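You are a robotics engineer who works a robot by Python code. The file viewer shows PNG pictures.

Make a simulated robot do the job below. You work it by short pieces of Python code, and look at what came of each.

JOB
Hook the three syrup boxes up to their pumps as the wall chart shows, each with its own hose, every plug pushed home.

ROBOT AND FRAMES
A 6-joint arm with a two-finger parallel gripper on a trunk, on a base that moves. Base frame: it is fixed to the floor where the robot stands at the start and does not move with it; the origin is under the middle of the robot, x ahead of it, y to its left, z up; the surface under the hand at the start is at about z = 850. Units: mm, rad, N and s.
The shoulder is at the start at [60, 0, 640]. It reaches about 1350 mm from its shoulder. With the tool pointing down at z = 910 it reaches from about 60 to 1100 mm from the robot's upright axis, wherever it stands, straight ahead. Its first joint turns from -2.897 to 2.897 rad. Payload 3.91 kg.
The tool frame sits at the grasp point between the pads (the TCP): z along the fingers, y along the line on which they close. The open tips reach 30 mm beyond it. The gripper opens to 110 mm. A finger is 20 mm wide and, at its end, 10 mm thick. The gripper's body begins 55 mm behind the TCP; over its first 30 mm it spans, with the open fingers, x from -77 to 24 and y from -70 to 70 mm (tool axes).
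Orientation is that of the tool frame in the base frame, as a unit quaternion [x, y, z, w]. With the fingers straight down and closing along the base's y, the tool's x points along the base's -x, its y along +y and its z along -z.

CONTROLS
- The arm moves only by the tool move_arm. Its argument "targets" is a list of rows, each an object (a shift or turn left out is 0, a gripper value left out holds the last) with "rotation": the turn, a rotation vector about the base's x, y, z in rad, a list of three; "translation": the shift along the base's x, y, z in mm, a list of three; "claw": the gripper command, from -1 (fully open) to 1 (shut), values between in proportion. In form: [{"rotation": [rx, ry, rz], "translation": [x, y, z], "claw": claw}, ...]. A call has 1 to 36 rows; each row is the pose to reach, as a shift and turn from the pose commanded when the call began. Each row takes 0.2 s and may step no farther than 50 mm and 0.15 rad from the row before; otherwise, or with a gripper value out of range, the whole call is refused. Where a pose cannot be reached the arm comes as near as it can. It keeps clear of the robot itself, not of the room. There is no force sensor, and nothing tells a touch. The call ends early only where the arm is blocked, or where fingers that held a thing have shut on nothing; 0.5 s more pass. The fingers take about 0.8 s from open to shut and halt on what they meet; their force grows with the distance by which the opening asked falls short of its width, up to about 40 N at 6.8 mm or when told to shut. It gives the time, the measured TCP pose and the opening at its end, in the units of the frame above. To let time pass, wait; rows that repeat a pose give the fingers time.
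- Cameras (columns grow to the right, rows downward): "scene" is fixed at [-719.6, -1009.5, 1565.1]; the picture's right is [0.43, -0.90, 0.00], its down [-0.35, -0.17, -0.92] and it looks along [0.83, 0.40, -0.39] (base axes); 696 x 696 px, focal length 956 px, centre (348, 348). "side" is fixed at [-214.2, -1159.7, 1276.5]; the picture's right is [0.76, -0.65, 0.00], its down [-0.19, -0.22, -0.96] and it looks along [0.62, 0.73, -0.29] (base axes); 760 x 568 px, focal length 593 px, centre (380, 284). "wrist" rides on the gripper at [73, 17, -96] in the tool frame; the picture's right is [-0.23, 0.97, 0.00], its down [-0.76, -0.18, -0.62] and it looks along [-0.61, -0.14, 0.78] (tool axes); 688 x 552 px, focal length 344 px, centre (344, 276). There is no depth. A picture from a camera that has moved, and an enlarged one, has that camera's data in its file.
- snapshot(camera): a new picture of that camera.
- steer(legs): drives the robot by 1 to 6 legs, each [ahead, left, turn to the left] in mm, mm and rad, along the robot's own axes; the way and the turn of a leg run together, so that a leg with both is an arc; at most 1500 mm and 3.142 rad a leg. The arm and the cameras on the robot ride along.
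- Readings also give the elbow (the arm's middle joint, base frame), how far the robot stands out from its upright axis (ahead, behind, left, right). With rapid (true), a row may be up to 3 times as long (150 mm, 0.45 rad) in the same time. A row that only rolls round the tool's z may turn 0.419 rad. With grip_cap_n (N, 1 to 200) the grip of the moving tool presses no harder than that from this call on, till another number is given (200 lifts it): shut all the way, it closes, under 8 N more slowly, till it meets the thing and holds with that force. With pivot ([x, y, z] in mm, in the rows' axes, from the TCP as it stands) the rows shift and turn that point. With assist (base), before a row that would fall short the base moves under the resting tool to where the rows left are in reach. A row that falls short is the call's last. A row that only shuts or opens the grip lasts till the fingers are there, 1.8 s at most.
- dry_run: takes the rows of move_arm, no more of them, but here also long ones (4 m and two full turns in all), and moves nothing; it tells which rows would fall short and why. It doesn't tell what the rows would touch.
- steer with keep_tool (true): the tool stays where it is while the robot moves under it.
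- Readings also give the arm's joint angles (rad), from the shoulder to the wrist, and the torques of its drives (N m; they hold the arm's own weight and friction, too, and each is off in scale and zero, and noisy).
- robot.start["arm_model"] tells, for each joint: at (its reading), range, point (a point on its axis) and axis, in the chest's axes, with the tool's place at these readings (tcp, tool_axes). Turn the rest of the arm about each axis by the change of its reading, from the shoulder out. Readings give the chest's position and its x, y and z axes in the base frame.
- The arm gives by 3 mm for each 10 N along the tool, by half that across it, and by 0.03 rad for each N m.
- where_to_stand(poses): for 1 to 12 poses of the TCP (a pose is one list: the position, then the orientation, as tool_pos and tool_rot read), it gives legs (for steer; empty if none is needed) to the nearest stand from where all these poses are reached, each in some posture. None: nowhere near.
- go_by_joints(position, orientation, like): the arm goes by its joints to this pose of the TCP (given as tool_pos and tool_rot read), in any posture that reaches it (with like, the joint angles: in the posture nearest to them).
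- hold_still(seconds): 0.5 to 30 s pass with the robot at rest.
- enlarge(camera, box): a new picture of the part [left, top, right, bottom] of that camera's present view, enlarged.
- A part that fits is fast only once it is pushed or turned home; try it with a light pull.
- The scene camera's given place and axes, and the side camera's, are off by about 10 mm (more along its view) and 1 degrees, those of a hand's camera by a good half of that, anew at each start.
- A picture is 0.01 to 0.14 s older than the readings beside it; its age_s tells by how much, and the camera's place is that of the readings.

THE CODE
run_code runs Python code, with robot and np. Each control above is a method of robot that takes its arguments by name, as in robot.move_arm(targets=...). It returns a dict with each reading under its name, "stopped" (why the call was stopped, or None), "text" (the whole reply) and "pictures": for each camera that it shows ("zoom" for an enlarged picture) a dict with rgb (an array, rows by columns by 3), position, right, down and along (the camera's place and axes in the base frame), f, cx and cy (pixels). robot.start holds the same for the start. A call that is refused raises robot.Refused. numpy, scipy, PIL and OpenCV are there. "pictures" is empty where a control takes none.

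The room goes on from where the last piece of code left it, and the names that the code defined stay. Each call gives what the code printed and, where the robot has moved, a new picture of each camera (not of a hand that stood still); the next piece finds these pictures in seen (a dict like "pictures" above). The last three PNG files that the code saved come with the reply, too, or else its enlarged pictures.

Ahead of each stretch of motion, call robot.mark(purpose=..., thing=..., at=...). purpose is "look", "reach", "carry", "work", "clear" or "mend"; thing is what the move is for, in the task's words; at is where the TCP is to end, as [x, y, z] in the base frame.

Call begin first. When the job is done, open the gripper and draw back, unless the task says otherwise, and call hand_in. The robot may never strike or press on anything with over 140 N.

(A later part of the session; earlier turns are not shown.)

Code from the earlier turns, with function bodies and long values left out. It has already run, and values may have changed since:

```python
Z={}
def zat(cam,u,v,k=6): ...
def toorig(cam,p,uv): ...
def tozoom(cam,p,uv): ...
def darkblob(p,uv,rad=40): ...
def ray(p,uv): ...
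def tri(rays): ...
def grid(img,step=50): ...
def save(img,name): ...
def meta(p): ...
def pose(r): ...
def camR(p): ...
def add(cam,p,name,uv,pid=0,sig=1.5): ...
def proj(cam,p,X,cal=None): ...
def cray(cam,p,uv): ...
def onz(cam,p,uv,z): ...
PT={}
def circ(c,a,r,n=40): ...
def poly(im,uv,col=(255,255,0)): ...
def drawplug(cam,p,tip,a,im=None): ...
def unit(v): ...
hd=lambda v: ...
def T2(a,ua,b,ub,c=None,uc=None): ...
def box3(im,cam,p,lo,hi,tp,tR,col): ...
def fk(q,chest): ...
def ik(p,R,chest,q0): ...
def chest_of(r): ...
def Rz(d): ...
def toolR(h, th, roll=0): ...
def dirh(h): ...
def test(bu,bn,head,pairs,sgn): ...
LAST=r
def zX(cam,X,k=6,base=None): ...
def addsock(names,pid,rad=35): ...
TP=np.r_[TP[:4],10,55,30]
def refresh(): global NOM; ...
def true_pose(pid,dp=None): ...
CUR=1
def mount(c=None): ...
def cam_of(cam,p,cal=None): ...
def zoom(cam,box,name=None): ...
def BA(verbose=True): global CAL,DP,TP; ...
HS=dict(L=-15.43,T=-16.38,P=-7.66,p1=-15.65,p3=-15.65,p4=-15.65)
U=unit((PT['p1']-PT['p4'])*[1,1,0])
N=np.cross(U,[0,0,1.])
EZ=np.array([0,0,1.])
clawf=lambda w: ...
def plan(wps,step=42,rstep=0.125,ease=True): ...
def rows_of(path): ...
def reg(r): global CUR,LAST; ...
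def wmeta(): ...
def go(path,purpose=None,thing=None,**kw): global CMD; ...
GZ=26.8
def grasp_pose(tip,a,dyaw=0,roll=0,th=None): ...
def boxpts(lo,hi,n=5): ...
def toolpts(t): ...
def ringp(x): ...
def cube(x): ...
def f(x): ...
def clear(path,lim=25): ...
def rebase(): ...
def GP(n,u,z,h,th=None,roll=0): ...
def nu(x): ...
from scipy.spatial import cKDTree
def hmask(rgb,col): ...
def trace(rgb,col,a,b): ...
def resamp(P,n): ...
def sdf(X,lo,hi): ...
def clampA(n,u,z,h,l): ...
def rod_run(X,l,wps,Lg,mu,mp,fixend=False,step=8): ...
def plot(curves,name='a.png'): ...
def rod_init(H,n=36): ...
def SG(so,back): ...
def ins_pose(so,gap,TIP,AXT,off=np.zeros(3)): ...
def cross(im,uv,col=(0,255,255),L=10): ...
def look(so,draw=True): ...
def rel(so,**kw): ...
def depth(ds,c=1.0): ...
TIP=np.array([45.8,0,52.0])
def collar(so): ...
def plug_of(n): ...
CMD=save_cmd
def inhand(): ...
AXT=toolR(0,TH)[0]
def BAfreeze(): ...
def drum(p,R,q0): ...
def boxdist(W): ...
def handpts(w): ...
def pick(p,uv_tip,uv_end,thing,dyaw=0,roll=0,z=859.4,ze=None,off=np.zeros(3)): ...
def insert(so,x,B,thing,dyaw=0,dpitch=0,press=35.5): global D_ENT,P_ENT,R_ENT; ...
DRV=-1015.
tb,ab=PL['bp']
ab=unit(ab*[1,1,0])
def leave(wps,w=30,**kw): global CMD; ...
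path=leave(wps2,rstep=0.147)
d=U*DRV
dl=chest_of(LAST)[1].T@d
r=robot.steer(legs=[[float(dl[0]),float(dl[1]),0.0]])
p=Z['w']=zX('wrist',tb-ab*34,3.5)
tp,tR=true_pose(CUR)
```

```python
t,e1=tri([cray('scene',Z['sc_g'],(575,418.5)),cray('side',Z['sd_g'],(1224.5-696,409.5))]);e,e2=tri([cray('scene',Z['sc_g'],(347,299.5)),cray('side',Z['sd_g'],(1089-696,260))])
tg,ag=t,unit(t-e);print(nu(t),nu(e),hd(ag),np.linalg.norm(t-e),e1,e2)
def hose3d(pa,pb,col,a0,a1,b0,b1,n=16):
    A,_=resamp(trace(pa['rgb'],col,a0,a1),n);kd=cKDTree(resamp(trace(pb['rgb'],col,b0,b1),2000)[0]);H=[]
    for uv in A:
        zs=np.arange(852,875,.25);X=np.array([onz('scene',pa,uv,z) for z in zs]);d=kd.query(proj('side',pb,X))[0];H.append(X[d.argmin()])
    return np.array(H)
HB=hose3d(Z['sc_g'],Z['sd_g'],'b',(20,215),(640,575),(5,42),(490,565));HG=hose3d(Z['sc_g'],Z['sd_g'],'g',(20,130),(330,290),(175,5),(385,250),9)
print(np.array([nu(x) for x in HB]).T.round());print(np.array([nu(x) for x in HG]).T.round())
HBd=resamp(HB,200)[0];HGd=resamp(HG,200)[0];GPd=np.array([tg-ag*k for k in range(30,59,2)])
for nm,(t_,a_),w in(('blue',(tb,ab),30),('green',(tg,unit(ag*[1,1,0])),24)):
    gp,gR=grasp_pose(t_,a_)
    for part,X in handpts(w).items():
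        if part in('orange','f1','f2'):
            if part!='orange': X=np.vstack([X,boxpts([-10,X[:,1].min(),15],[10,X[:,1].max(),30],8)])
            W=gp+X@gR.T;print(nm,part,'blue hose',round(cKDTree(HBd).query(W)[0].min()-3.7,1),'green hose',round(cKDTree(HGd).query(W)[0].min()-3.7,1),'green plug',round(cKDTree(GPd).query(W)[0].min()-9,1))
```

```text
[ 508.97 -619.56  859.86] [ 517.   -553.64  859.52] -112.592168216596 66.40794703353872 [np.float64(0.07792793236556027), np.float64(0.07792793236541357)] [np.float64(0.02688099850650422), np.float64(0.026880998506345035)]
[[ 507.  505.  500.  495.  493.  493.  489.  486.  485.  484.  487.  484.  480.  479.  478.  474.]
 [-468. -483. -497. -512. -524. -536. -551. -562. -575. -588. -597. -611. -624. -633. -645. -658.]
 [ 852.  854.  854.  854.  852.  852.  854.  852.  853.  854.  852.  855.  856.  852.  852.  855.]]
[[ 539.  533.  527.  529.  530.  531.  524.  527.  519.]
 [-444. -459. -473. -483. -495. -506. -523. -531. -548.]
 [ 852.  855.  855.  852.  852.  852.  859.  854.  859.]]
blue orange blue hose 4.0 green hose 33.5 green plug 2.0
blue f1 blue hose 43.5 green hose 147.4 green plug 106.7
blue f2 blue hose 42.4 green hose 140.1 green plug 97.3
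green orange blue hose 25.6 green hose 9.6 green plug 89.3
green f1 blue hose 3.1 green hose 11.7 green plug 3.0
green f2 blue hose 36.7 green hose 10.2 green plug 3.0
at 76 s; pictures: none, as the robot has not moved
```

```python
HS.update({k:hd(PT['p1']-PT['p4'])-90 for k in('p1','p3','p4')});print(HS)
t,ax=pick(Z['w'],(294,72),(379.5,461),'blue hose, pump-end plug',2.5,0,z=859.6)
inhand()
if 12.5<LAST['width']<16:
    g=nu(CMD[0]+CMD[1]@[0,0,GZ]);print(g)
    path=plan([GP(g[0]+4,g[1]+1,888,-106),GP(520,-703,908,-68),ins_pose('p4',6,TIP,AXT)])
    print(len(path),clear(path));d=robot.dry_run(targets=rows_of(path))['text'];print(d)
    if 'every row' in d:
        r=go(path,'carry','blue hose, pump-end plug');look('p4')
```

```text
{'L': -15.43, 'T': -16.38, 'P': -7.66, 'p1': np.float64(-15.595862671064197), 'p3': np.float64(-15.595862671064197), 'p4': np.float64(-15.595862671064197)}
plug [ 457.8  -768.27  859.6 ] -113.01239621737282 len 68.00608665015899
{('f1', 'table'): (2.0, 4), ('f2', 'table'): (2.0, 4), ('orange', 'table'): (10.0, 4)}
pid 29 t 78.2 stopped None w 14.2 pos [ 257.9  -803.23  883.39] err [-0.59  0.18  0.24] [ 3.93  5.   -2.24]
  q [-0.073, -0.187, 0.0, 2.149, -0.452, 1.419, -1.023] tau [0.59, -15.02, 1.1, -22.78, -0.65, 0.17, -0.42]
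[ 464.47 -716.7   859.6 ]
15 {}
every row is in reach
pid 30 t 82.5 stopped None w 14.3 pos [ 357.35 -819.06  922.99] err [ 0.69  1.28 -0.57] [-0.35  2.08  0.34]
  q [0.11, -0.257, 0.0, 2.131, -0.105, 0.778, -2.932] tau [0.19, -12.37, 1.64, -24.08, -0.4, -0.58, -0.35]
model tip rel socket (along,left,up) [-5.72  1.42 -0.7 ]
at 84 s; pictures: scene, wrist, side, c.png, a.png, b.png
```

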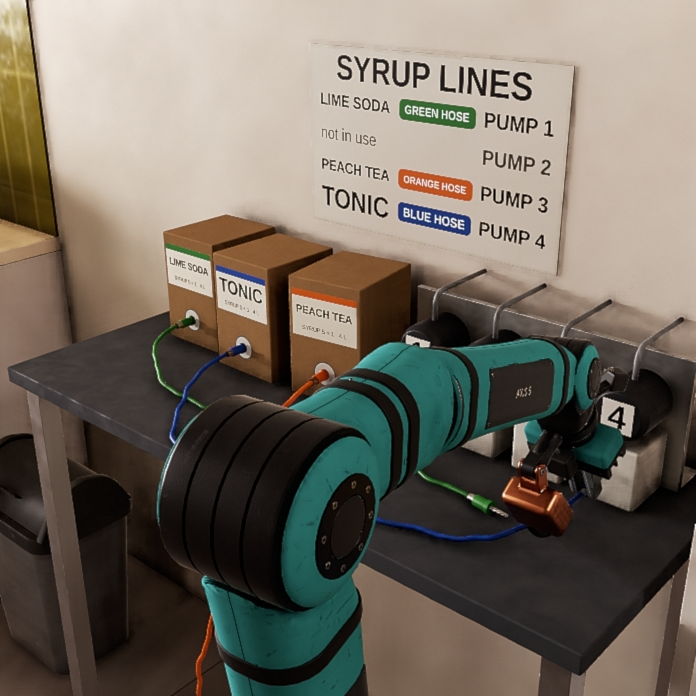

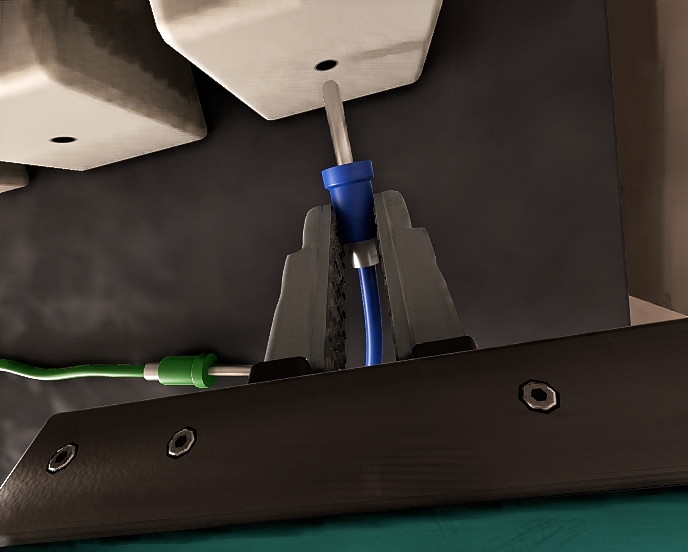

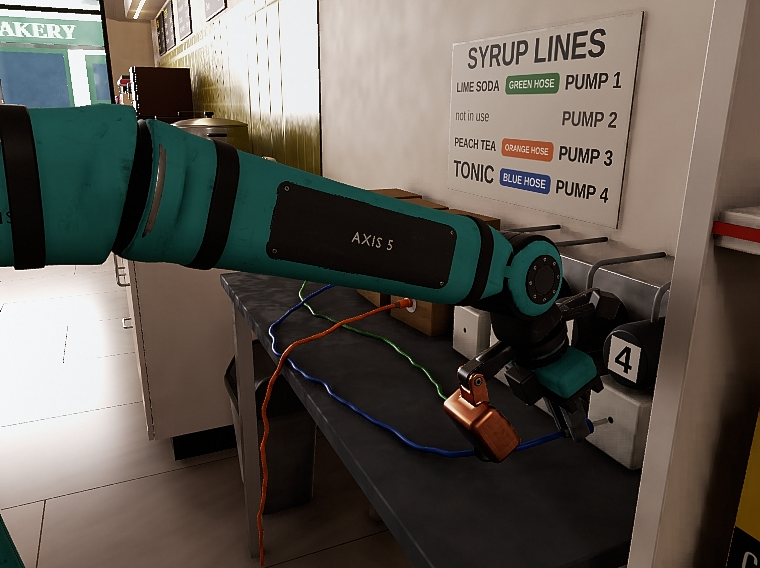

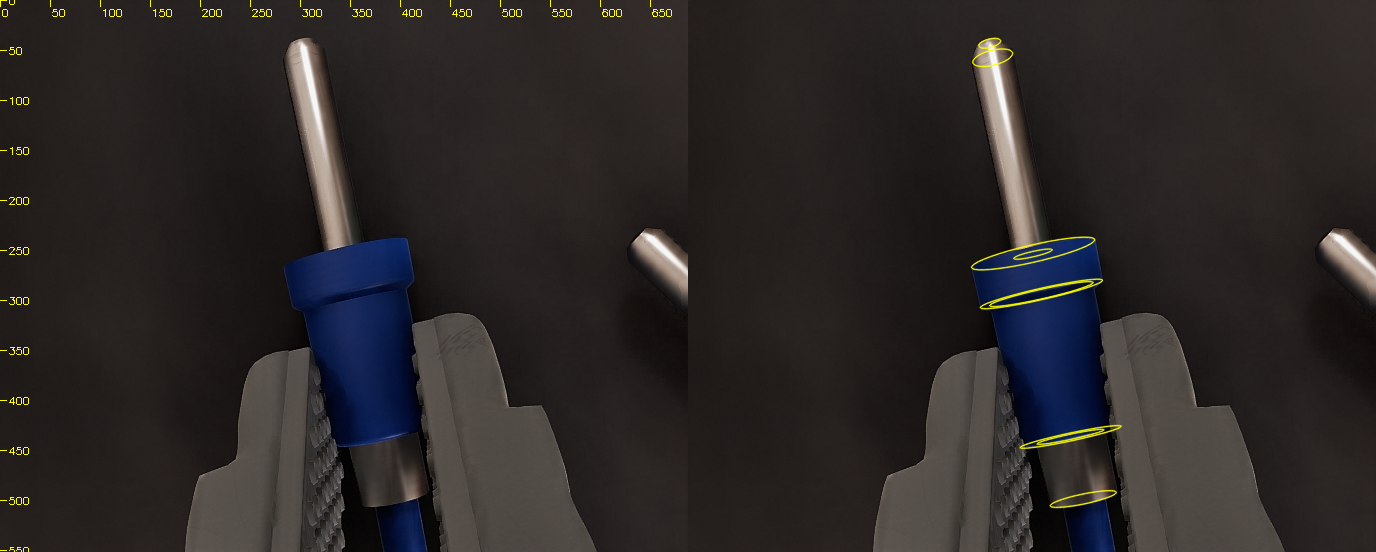

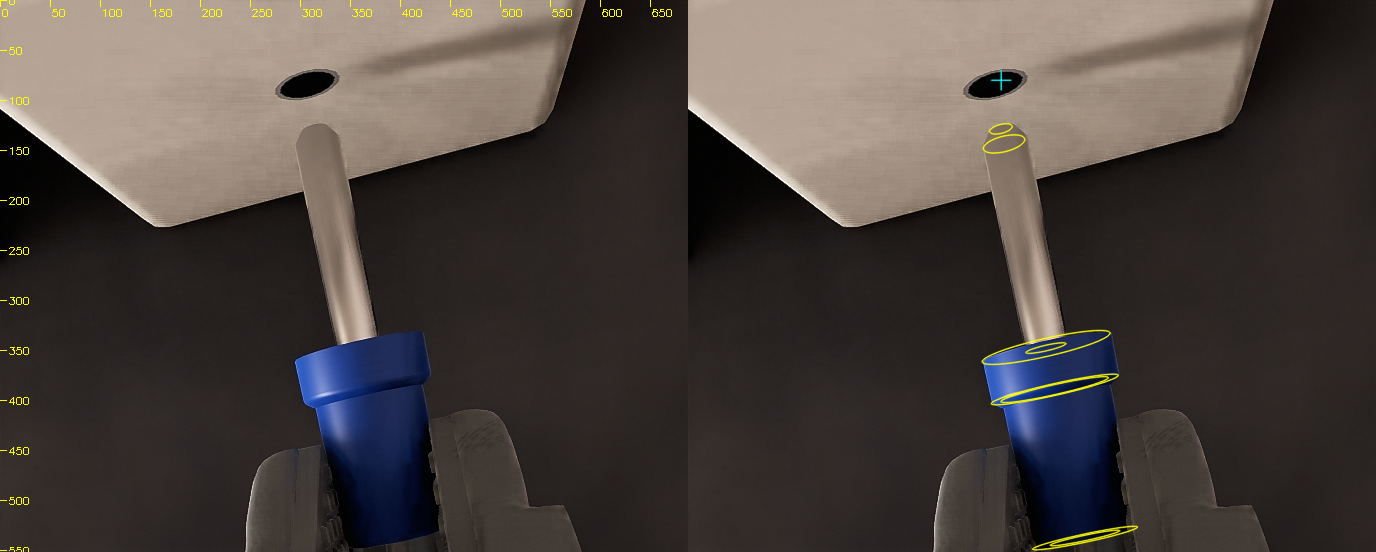

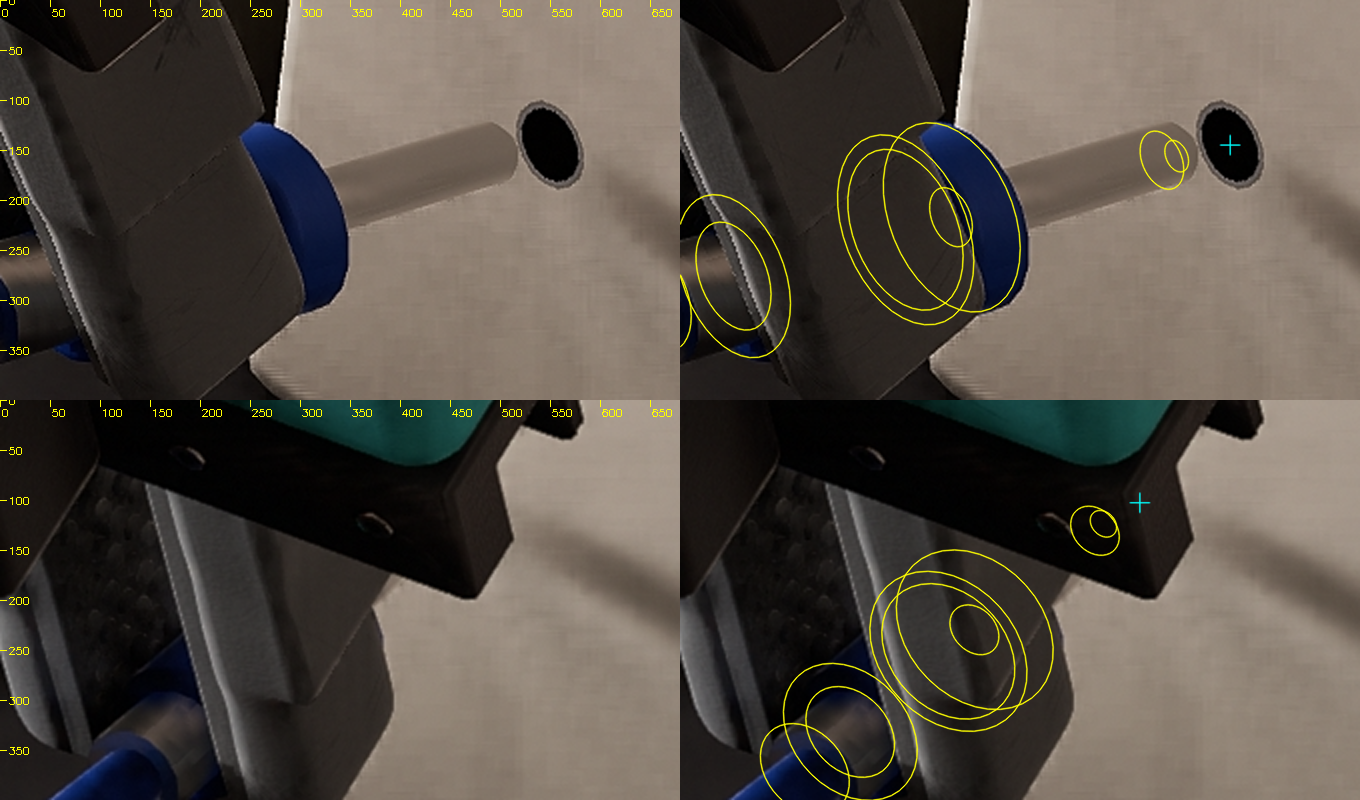

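```python
x,B=rel('p4',wrist=(314,128.5),side=(505.5,148.5))
insert('p4',x,B,'blue hose plug into pump 4',press=36)
```

```text
tip rel (along,left,up) [-5.89  0.27  0.83] res [-0.1   0.17  0.15 -0.02] {'wrist': array([307.37,  84.8 ]), 'side': array([550.2 , 145.07])}
pid 31 t 85.5 stopped None w 14.2 pos [ 372.54 -823.34  922.46] err [-0.31  1.8  -0.28] [-0.37  3.34 -2.01]
  q [0.115, -0.229, 0.0, 2.108, -0.105, 0.773, -2.934] tau [0.85, -12.1, 0.91, -25.39, -0.3, -1.23, -0.47]
depth 9.893504954261653
pid 32 t 87.1 stopped None w 14.2 pos [ 391.43 -829.57  923.8 ] err [-5.51  2.29  1.06] [ 2.43 16.79 -0.66]
  q [0.124, -0.187, 0.0, 2.07, -0.093, 0.784, -2.951] tau [2.84, -9.65, 1.39, -29.85, -1.14, -4.41, -0.28]
depth 29.75706155063373
pid 33 t 88.7 stopped None w 14.2 pos [ 391.06 -828.88  922.66] err [ 2.51  0.65 -0.08] [ 2.02 -0.29  2.35]
  q [0.124, -0.195, 0.0, 2.08, -0.093, 0.764, -2.953] tau [2.35, -14.27, 1.47, -20.83, -0.72, 0.57, -0.28]
depth 29.21866563084187
model tip rel socket (along,left,up) [29.43  1.23 -0.92]
at 91 s; pictures: scene, wrist, side, a.png, b.png, c.png
```

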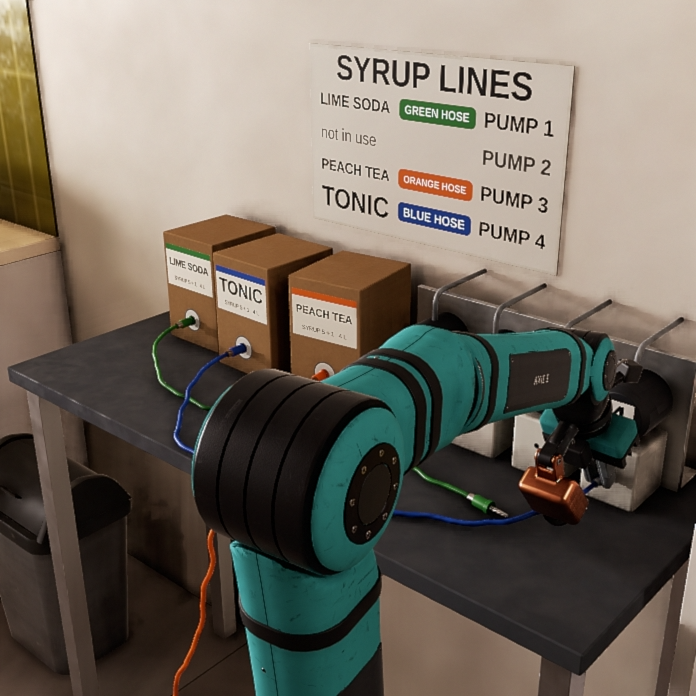

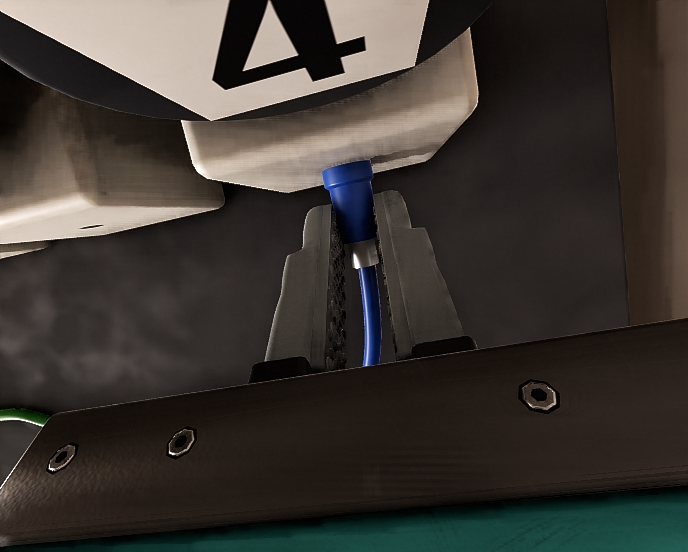

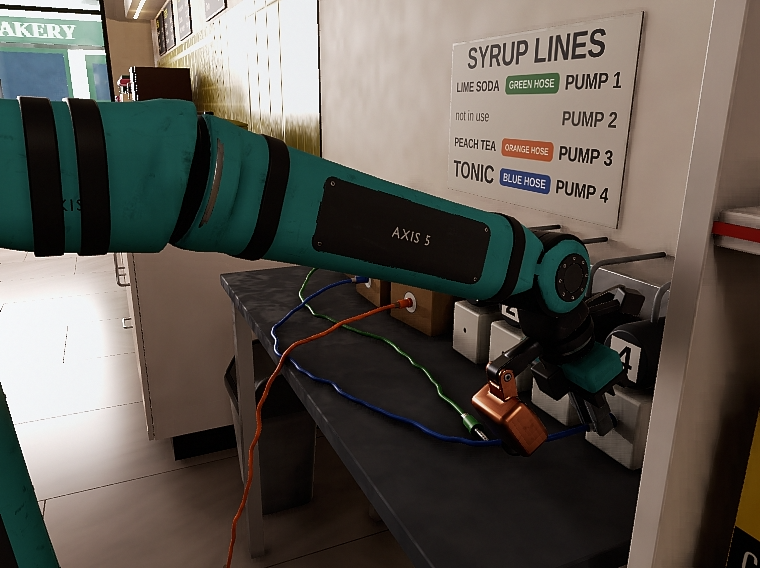

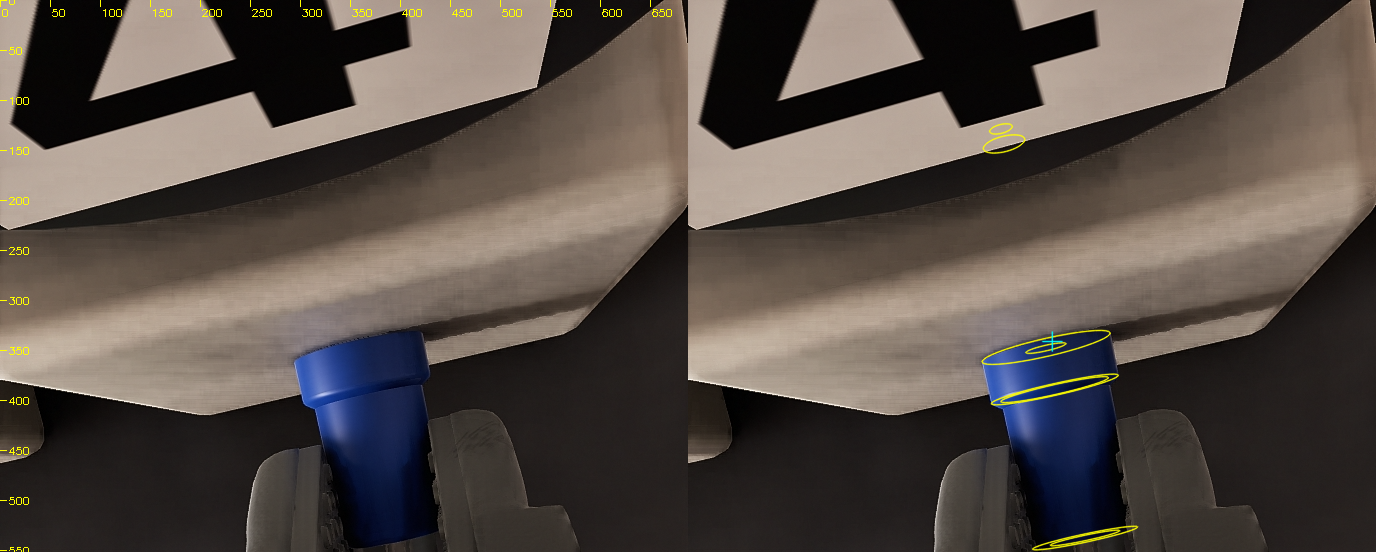

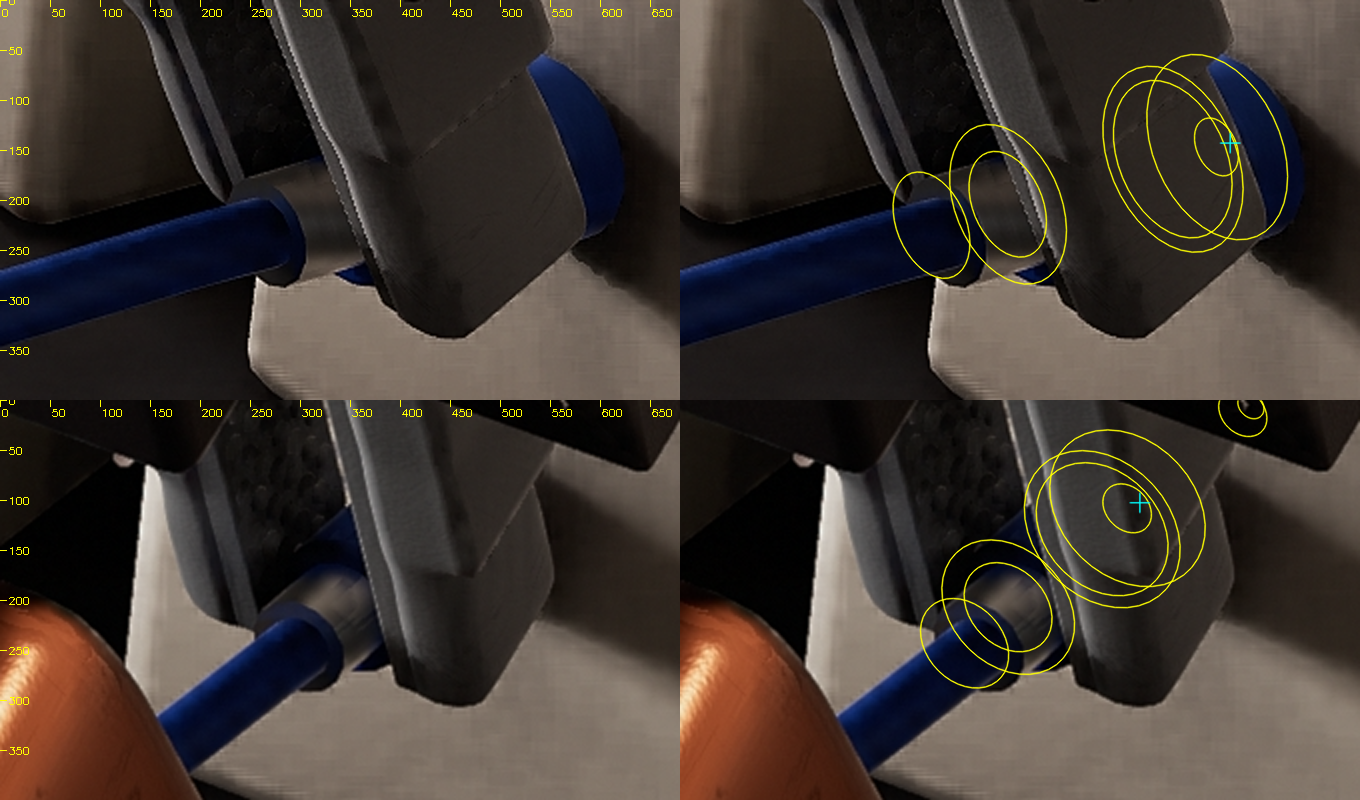

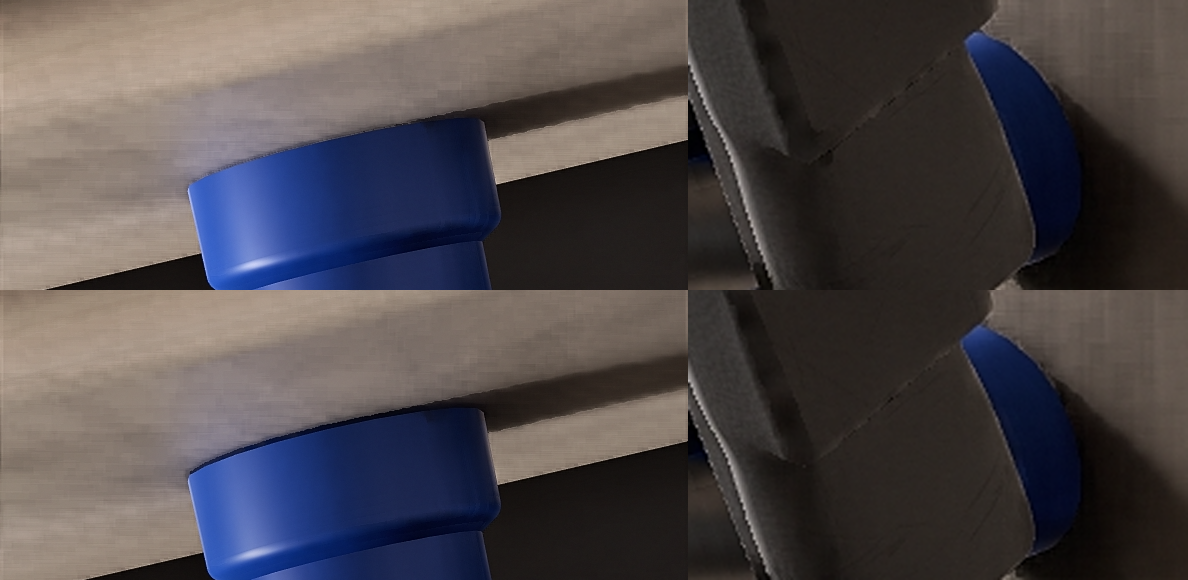

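```python
ag=unit(ag*[1,1,0]);gp,gR=grasp_pose(tg,ag)
g=nu(CMD[0]+CMD[1]@[0,0,GZ])
path=leave([GP(g[0]-28,g[1]+3,937,-19),GP(535,-605,925,-85),(gp+EZ*35,gR)],w=27)
print(len(path),clear(path))
r=go(path[:3],'clear','blue hose, pump-end plug')
r=go(path[3:],'reach','green hose, pump-end plug')
p=Z['w']=zX('wrist',tg-ag*34,3); save(np.hstack([grid(p['rgb']),drawplug('wrist',p,tg,ag)]),'a.png')
save(np.hstack([zX('side',tg-ag*50,4)['rgb'],zX('side',PT['p4']-N*20)['rgb']]),'b.png')
```

```text
17 {('f1', 'p4'): (14.8, 0), ('f2', 'p4'): (14.8, 0)}
pid 34 t 92.6 stopped None w 27.0 pos [ 360.28 -816.99  959.38] err [ 0.04 -1.06 -1.15] [-2.05  0.66 -1.12]
  q [0.08, -0.258, 0.0, 2.066, -0.182, 0.864, -2.768] tau [0.52, -12.62, 1.15, -25.06, -0.5, -0.56, -0.44]
pid 35 t 97.0 stopped None w 27.0 pos [ 347.11 -674.58  919.88] err [-0.83 -0.54  1.47] [ 0.81 -2.19  4.24]
  q [-0.288, -0.016, 0.0, 1.915, -0.382, 1.566, -0.834] tau [0.04, -24.7, 1.49, -22.58, -0.67, 0.21, -0.4]
at 99 s; pictures: scene, wrist, side, a.png, b.png
```

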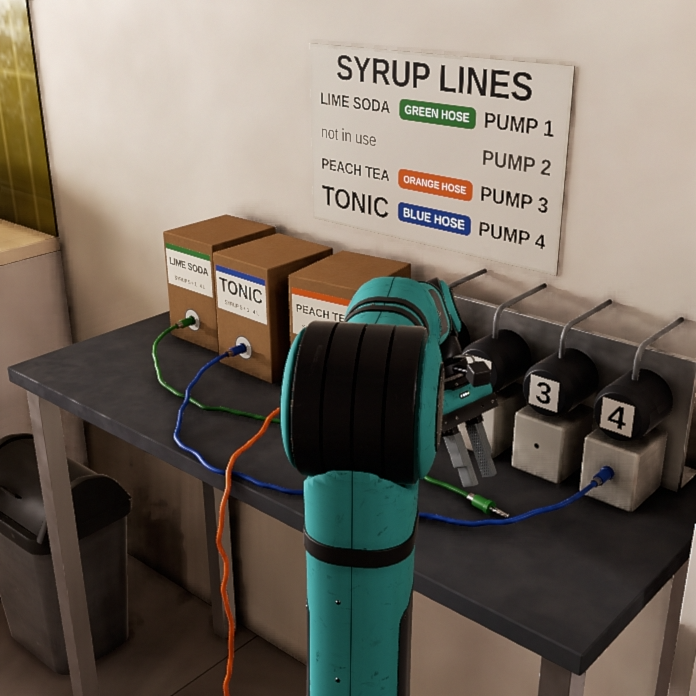

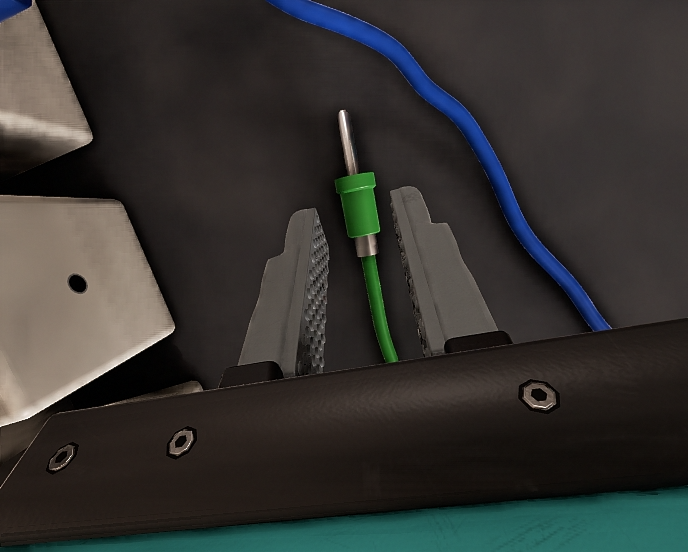

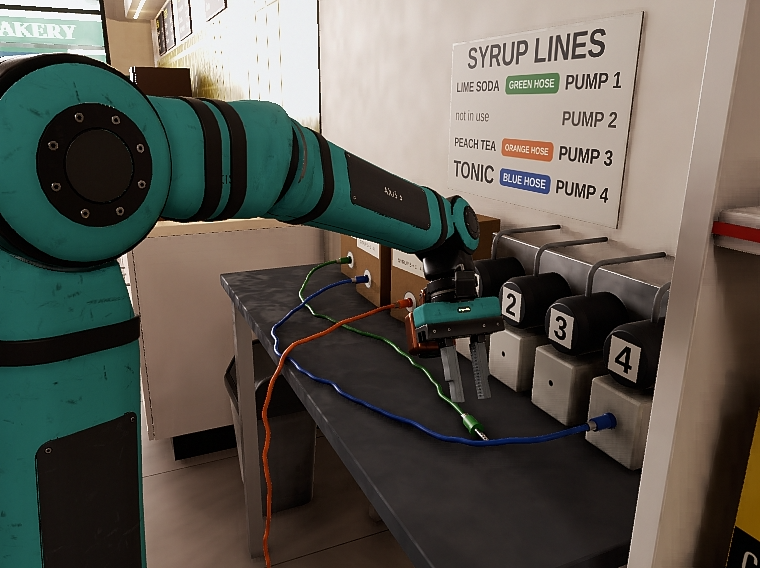

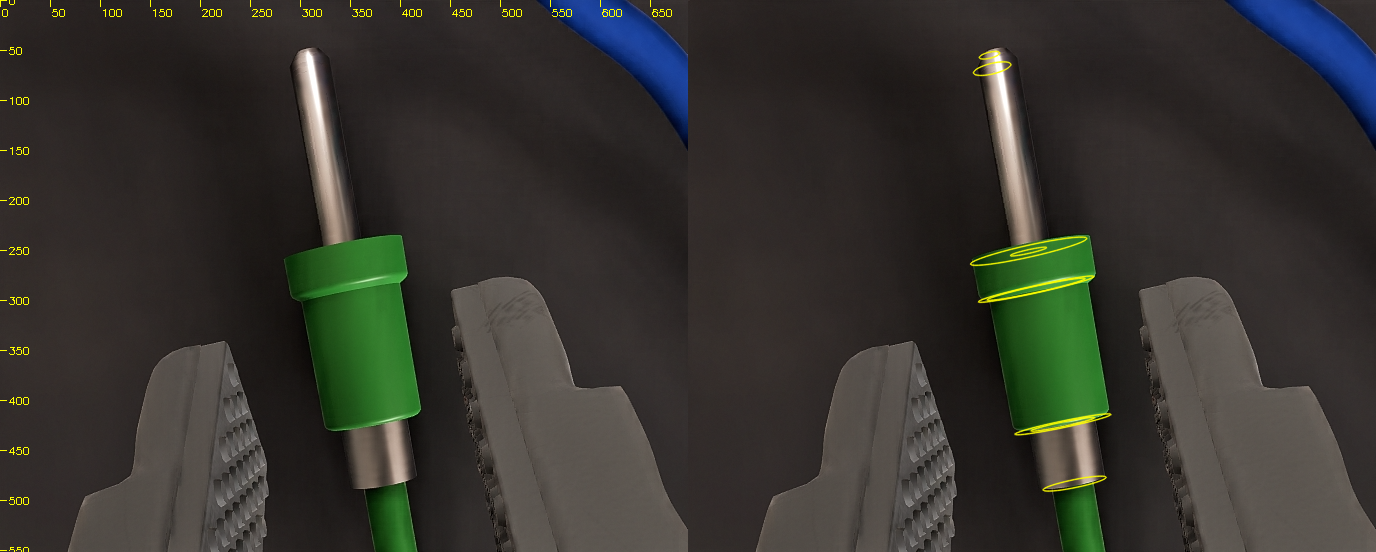

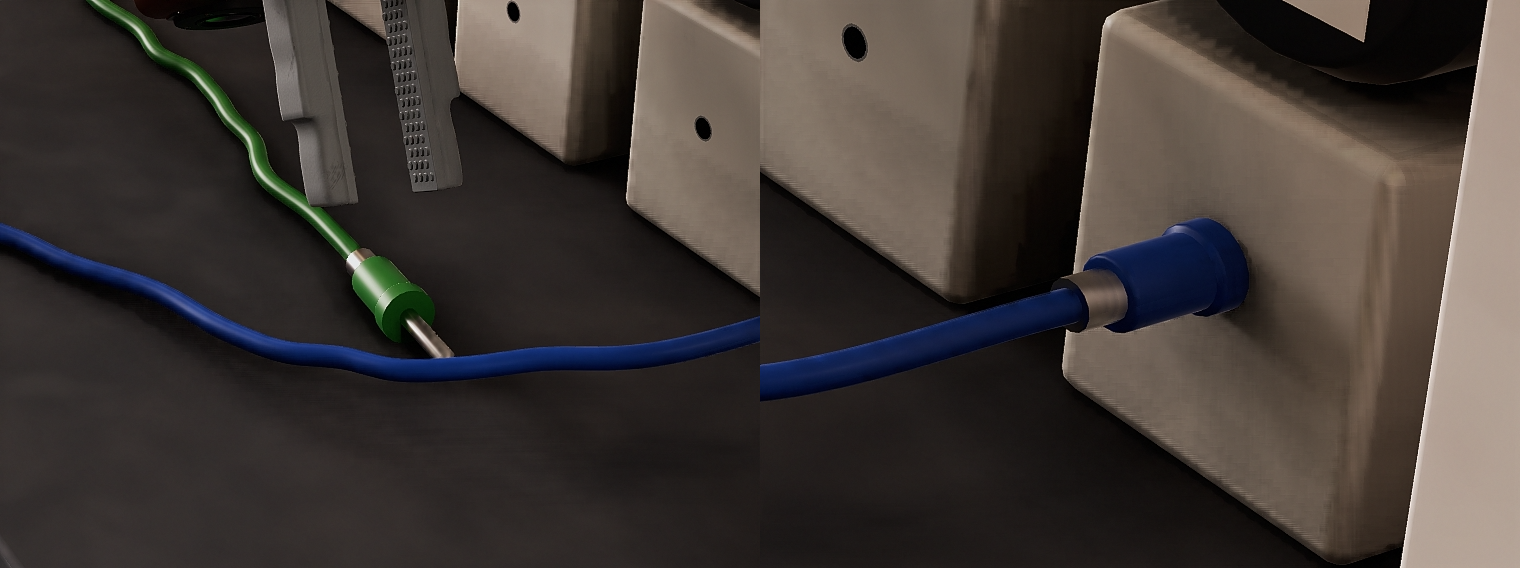

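```python
addsock(['p3'],CUR,100)
t,ax=pick(Z['w'],(307.5,51),(386,483),'green hose, pump-end plug',z=859.8)
inhand()
if 12.5<LAST['width']<16:
    g=nu(CMD[0]+CMD[1]@[0,0,GZ]);print(g)
    path=plan([GP(g[0]+3,g[1]+3,888,-109),GP(545,-495,912,-58),ins_pose('p1',6,TIP,AXT)])
    print(len(path),clear(path));d=robot.dry_run(targets=rows_of(path))['text'];print(d)
    if 'every row' in d:
        r=go(path,'carry','green hose, pump-end plug');look('p1')
```

```text
p3 [341.13 277.3 ] [338.73 280.56] 8097 (np.int64(105), np.int64(105))
plug [ 507.9  -619.83  859.8 ] -113.51604829902888 len 68.31188792607692
{('f1', 'table'): (2.2, 2), ('f2', 'table'): (2.2, 2), ('orange', 'table'): (10.2, 2)}
pid 36 t 103.6 stopped None w 14.5 pos [ 348.54 -674.32  883.05] err [ 0.68 -0.05 -0.3 ] [-3.3   2.88 -5.03]
  q [-0.286, 0.007, 0.0, 1.957, -0.379, 1.515, -0.791] tau [0.25, -25.3, 0.85, -22.79, -0.68, 0.32, -0.37]
[ 515.04 -568.17  859.8 ]
15 {}
every row is in reach
pid 37 t 108.4 stopped None w 14.5 pos [ 445.93 -501.5   921.18] err [ 0.48  0.77 -2.37] [-4.85 -0.27 -6.36]
  q [-0.487, 0.002, 0.0, 1.89, -0.431, 0.92, -2.178] tau [0.06, -26.49, 1.01, -24.3, -0.66, -0.5, -0.42]
model tip rel socket (along,left,up) [-5.71  0.35 -2.26]
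at 108 s; pictures: scene, wrist, side, c.png, a.png, b.png
```

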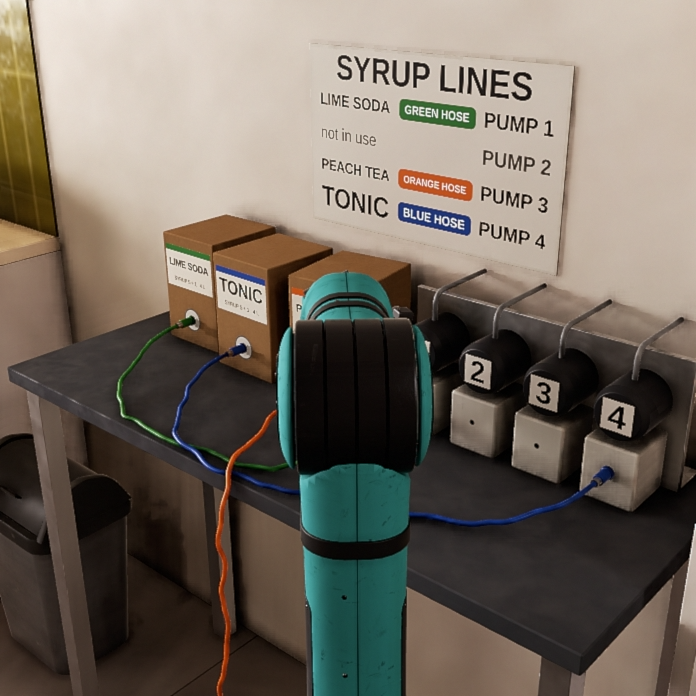

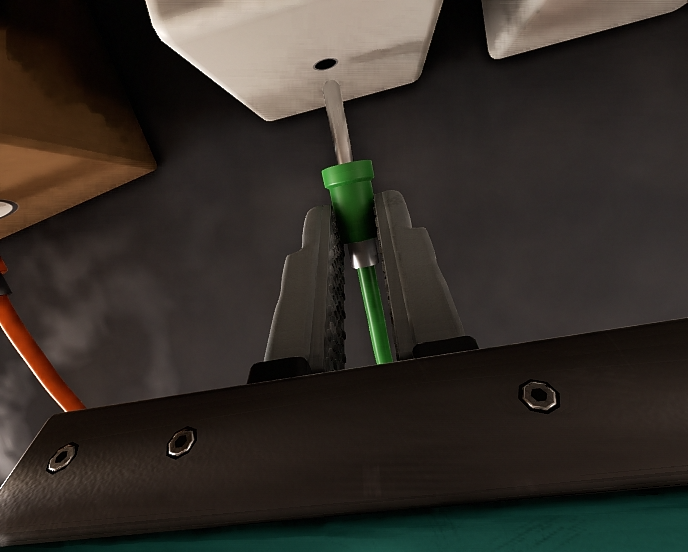

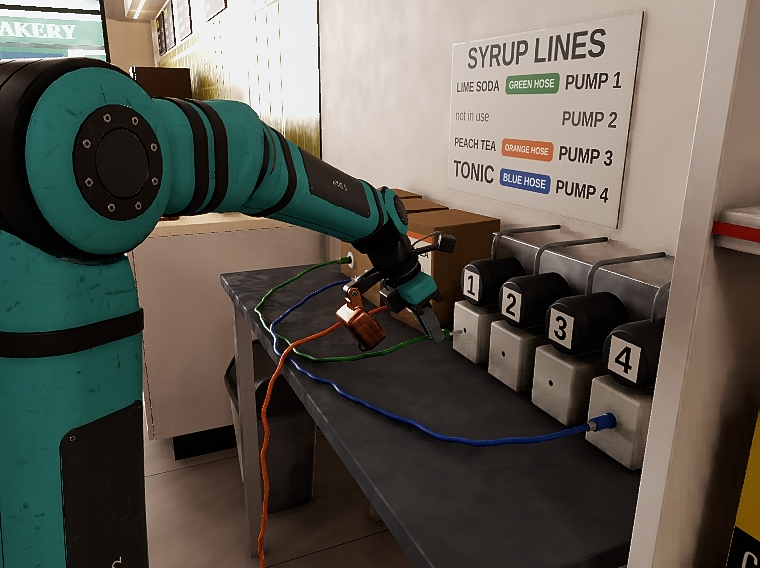

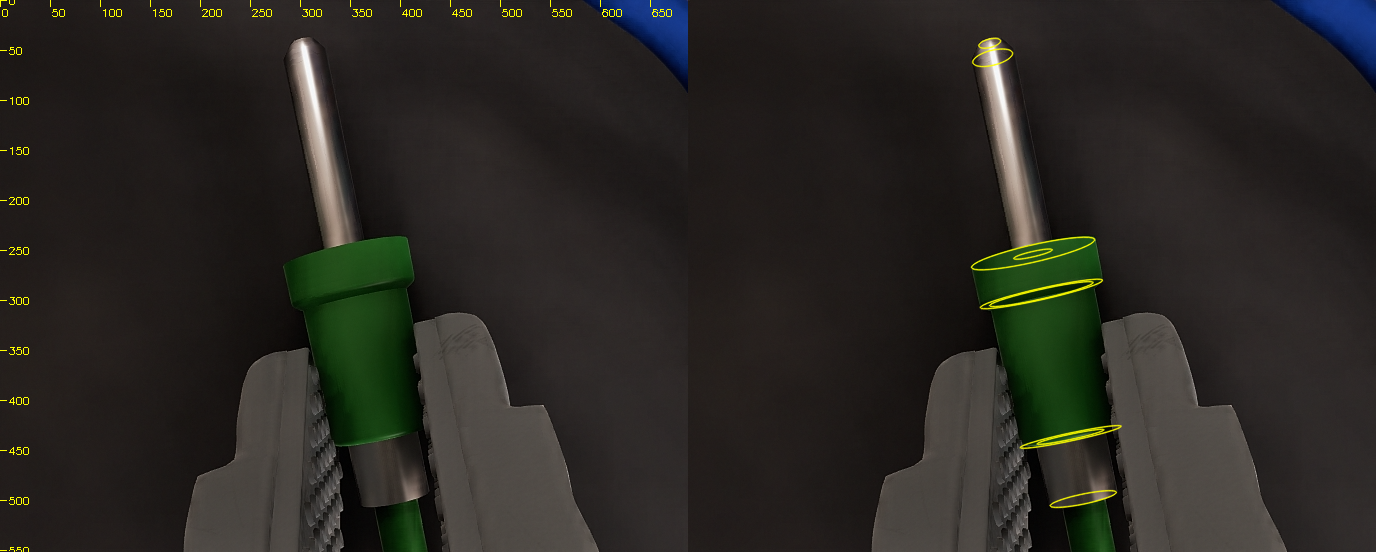

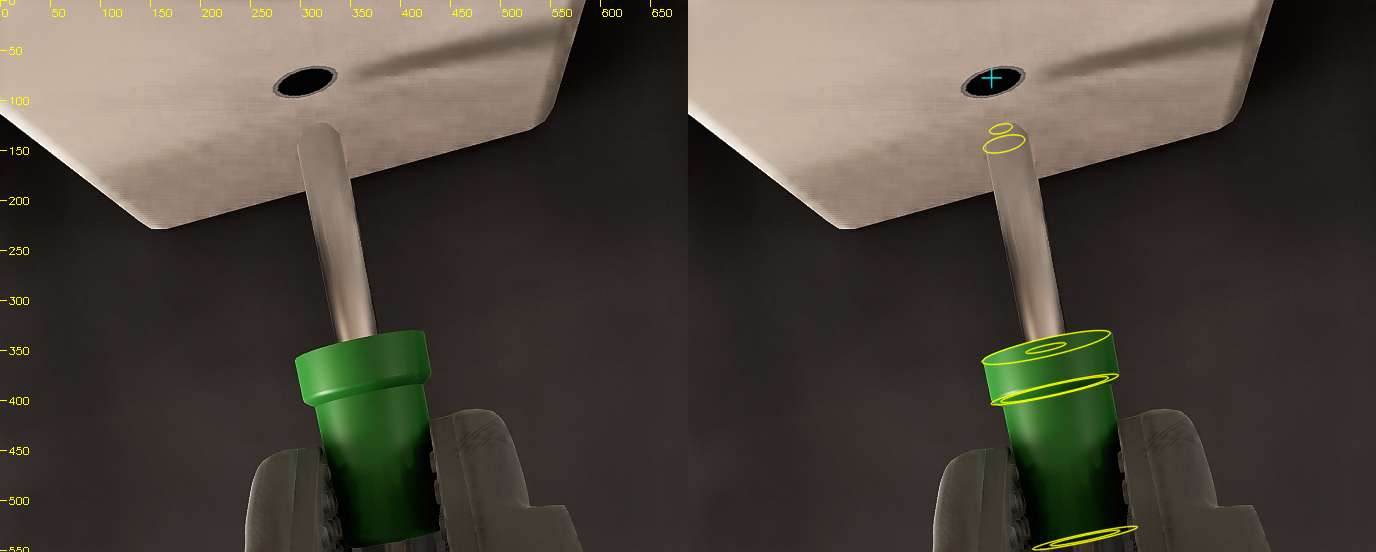

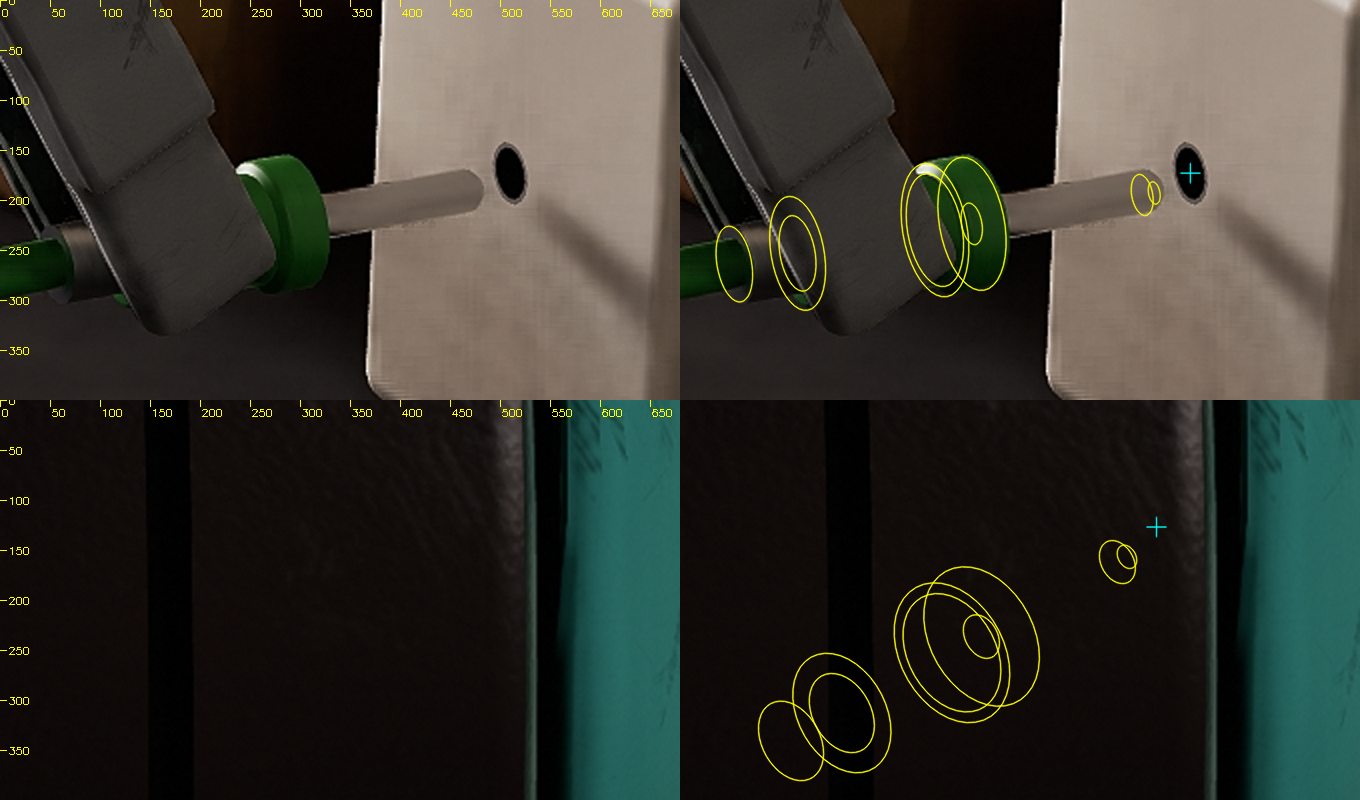

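```python
x,B=rel('p1',wrist=(316.5,127.5),side=(477.5,188))
insert('p1',x,B,'green hose plug into pump 1',dyaw=0.7,press=36)
```

```text
tip rel (along,left,up) [-5.42 -0.11 -1.37] res [-0.09  0.38  0.44 -0.12] {'wrist': array([305.29,  82.21]), 'side': array([510.37, 173.13])}
pid 38 t 109.5 stopped None w 14.5 pos [ 461.37 -505.23  922.61] err [ 0.3   2.12 -2.31] [-6.02  4.94 -8.9 ]
  q [-0.468, 0.019, 0.0, 1.868, -0.417, 0.918, -2.215] tau [1.32, -28.21, 1.41, -25.36, -1.04, -0.69, -0.36]
depth 10.460167706630822
pid 39 t 110.7 stopped None w 14.5 pos [ 481.54 -511.02  923.85] err [-3.62  3.04 -1.07] [ -4.66  16.44 -11.8 ]
  q [-0.442, 0.049, 0.0, 1.831, -0.393, 0.925, -2.253] tau [7.31, -27.12, 1.39, -30.91, -3.04, -3.24, -0.33]
depth 31.43786322694108
pid 40 t 111.3 stopped None w 14.5 pos [ 479.79 -511.43  922.88] err [ 3.02  0.29 -2.04] [-6.07 -1.17 -6.94]
  q [-0.447, 0.04, 0.0, 1.845, -0.412, 0.904, -2.239] tau [-0.55, -29.21, 1.67, -21.48, -0.18, 0.79, -0.41]
depth 29.86801346045005
model tip rel socket (along,left,up) [29.61  0.62 -0.49]
at 111 s; pictures: scene, wrist, side, a.png, b.png, c.png
```

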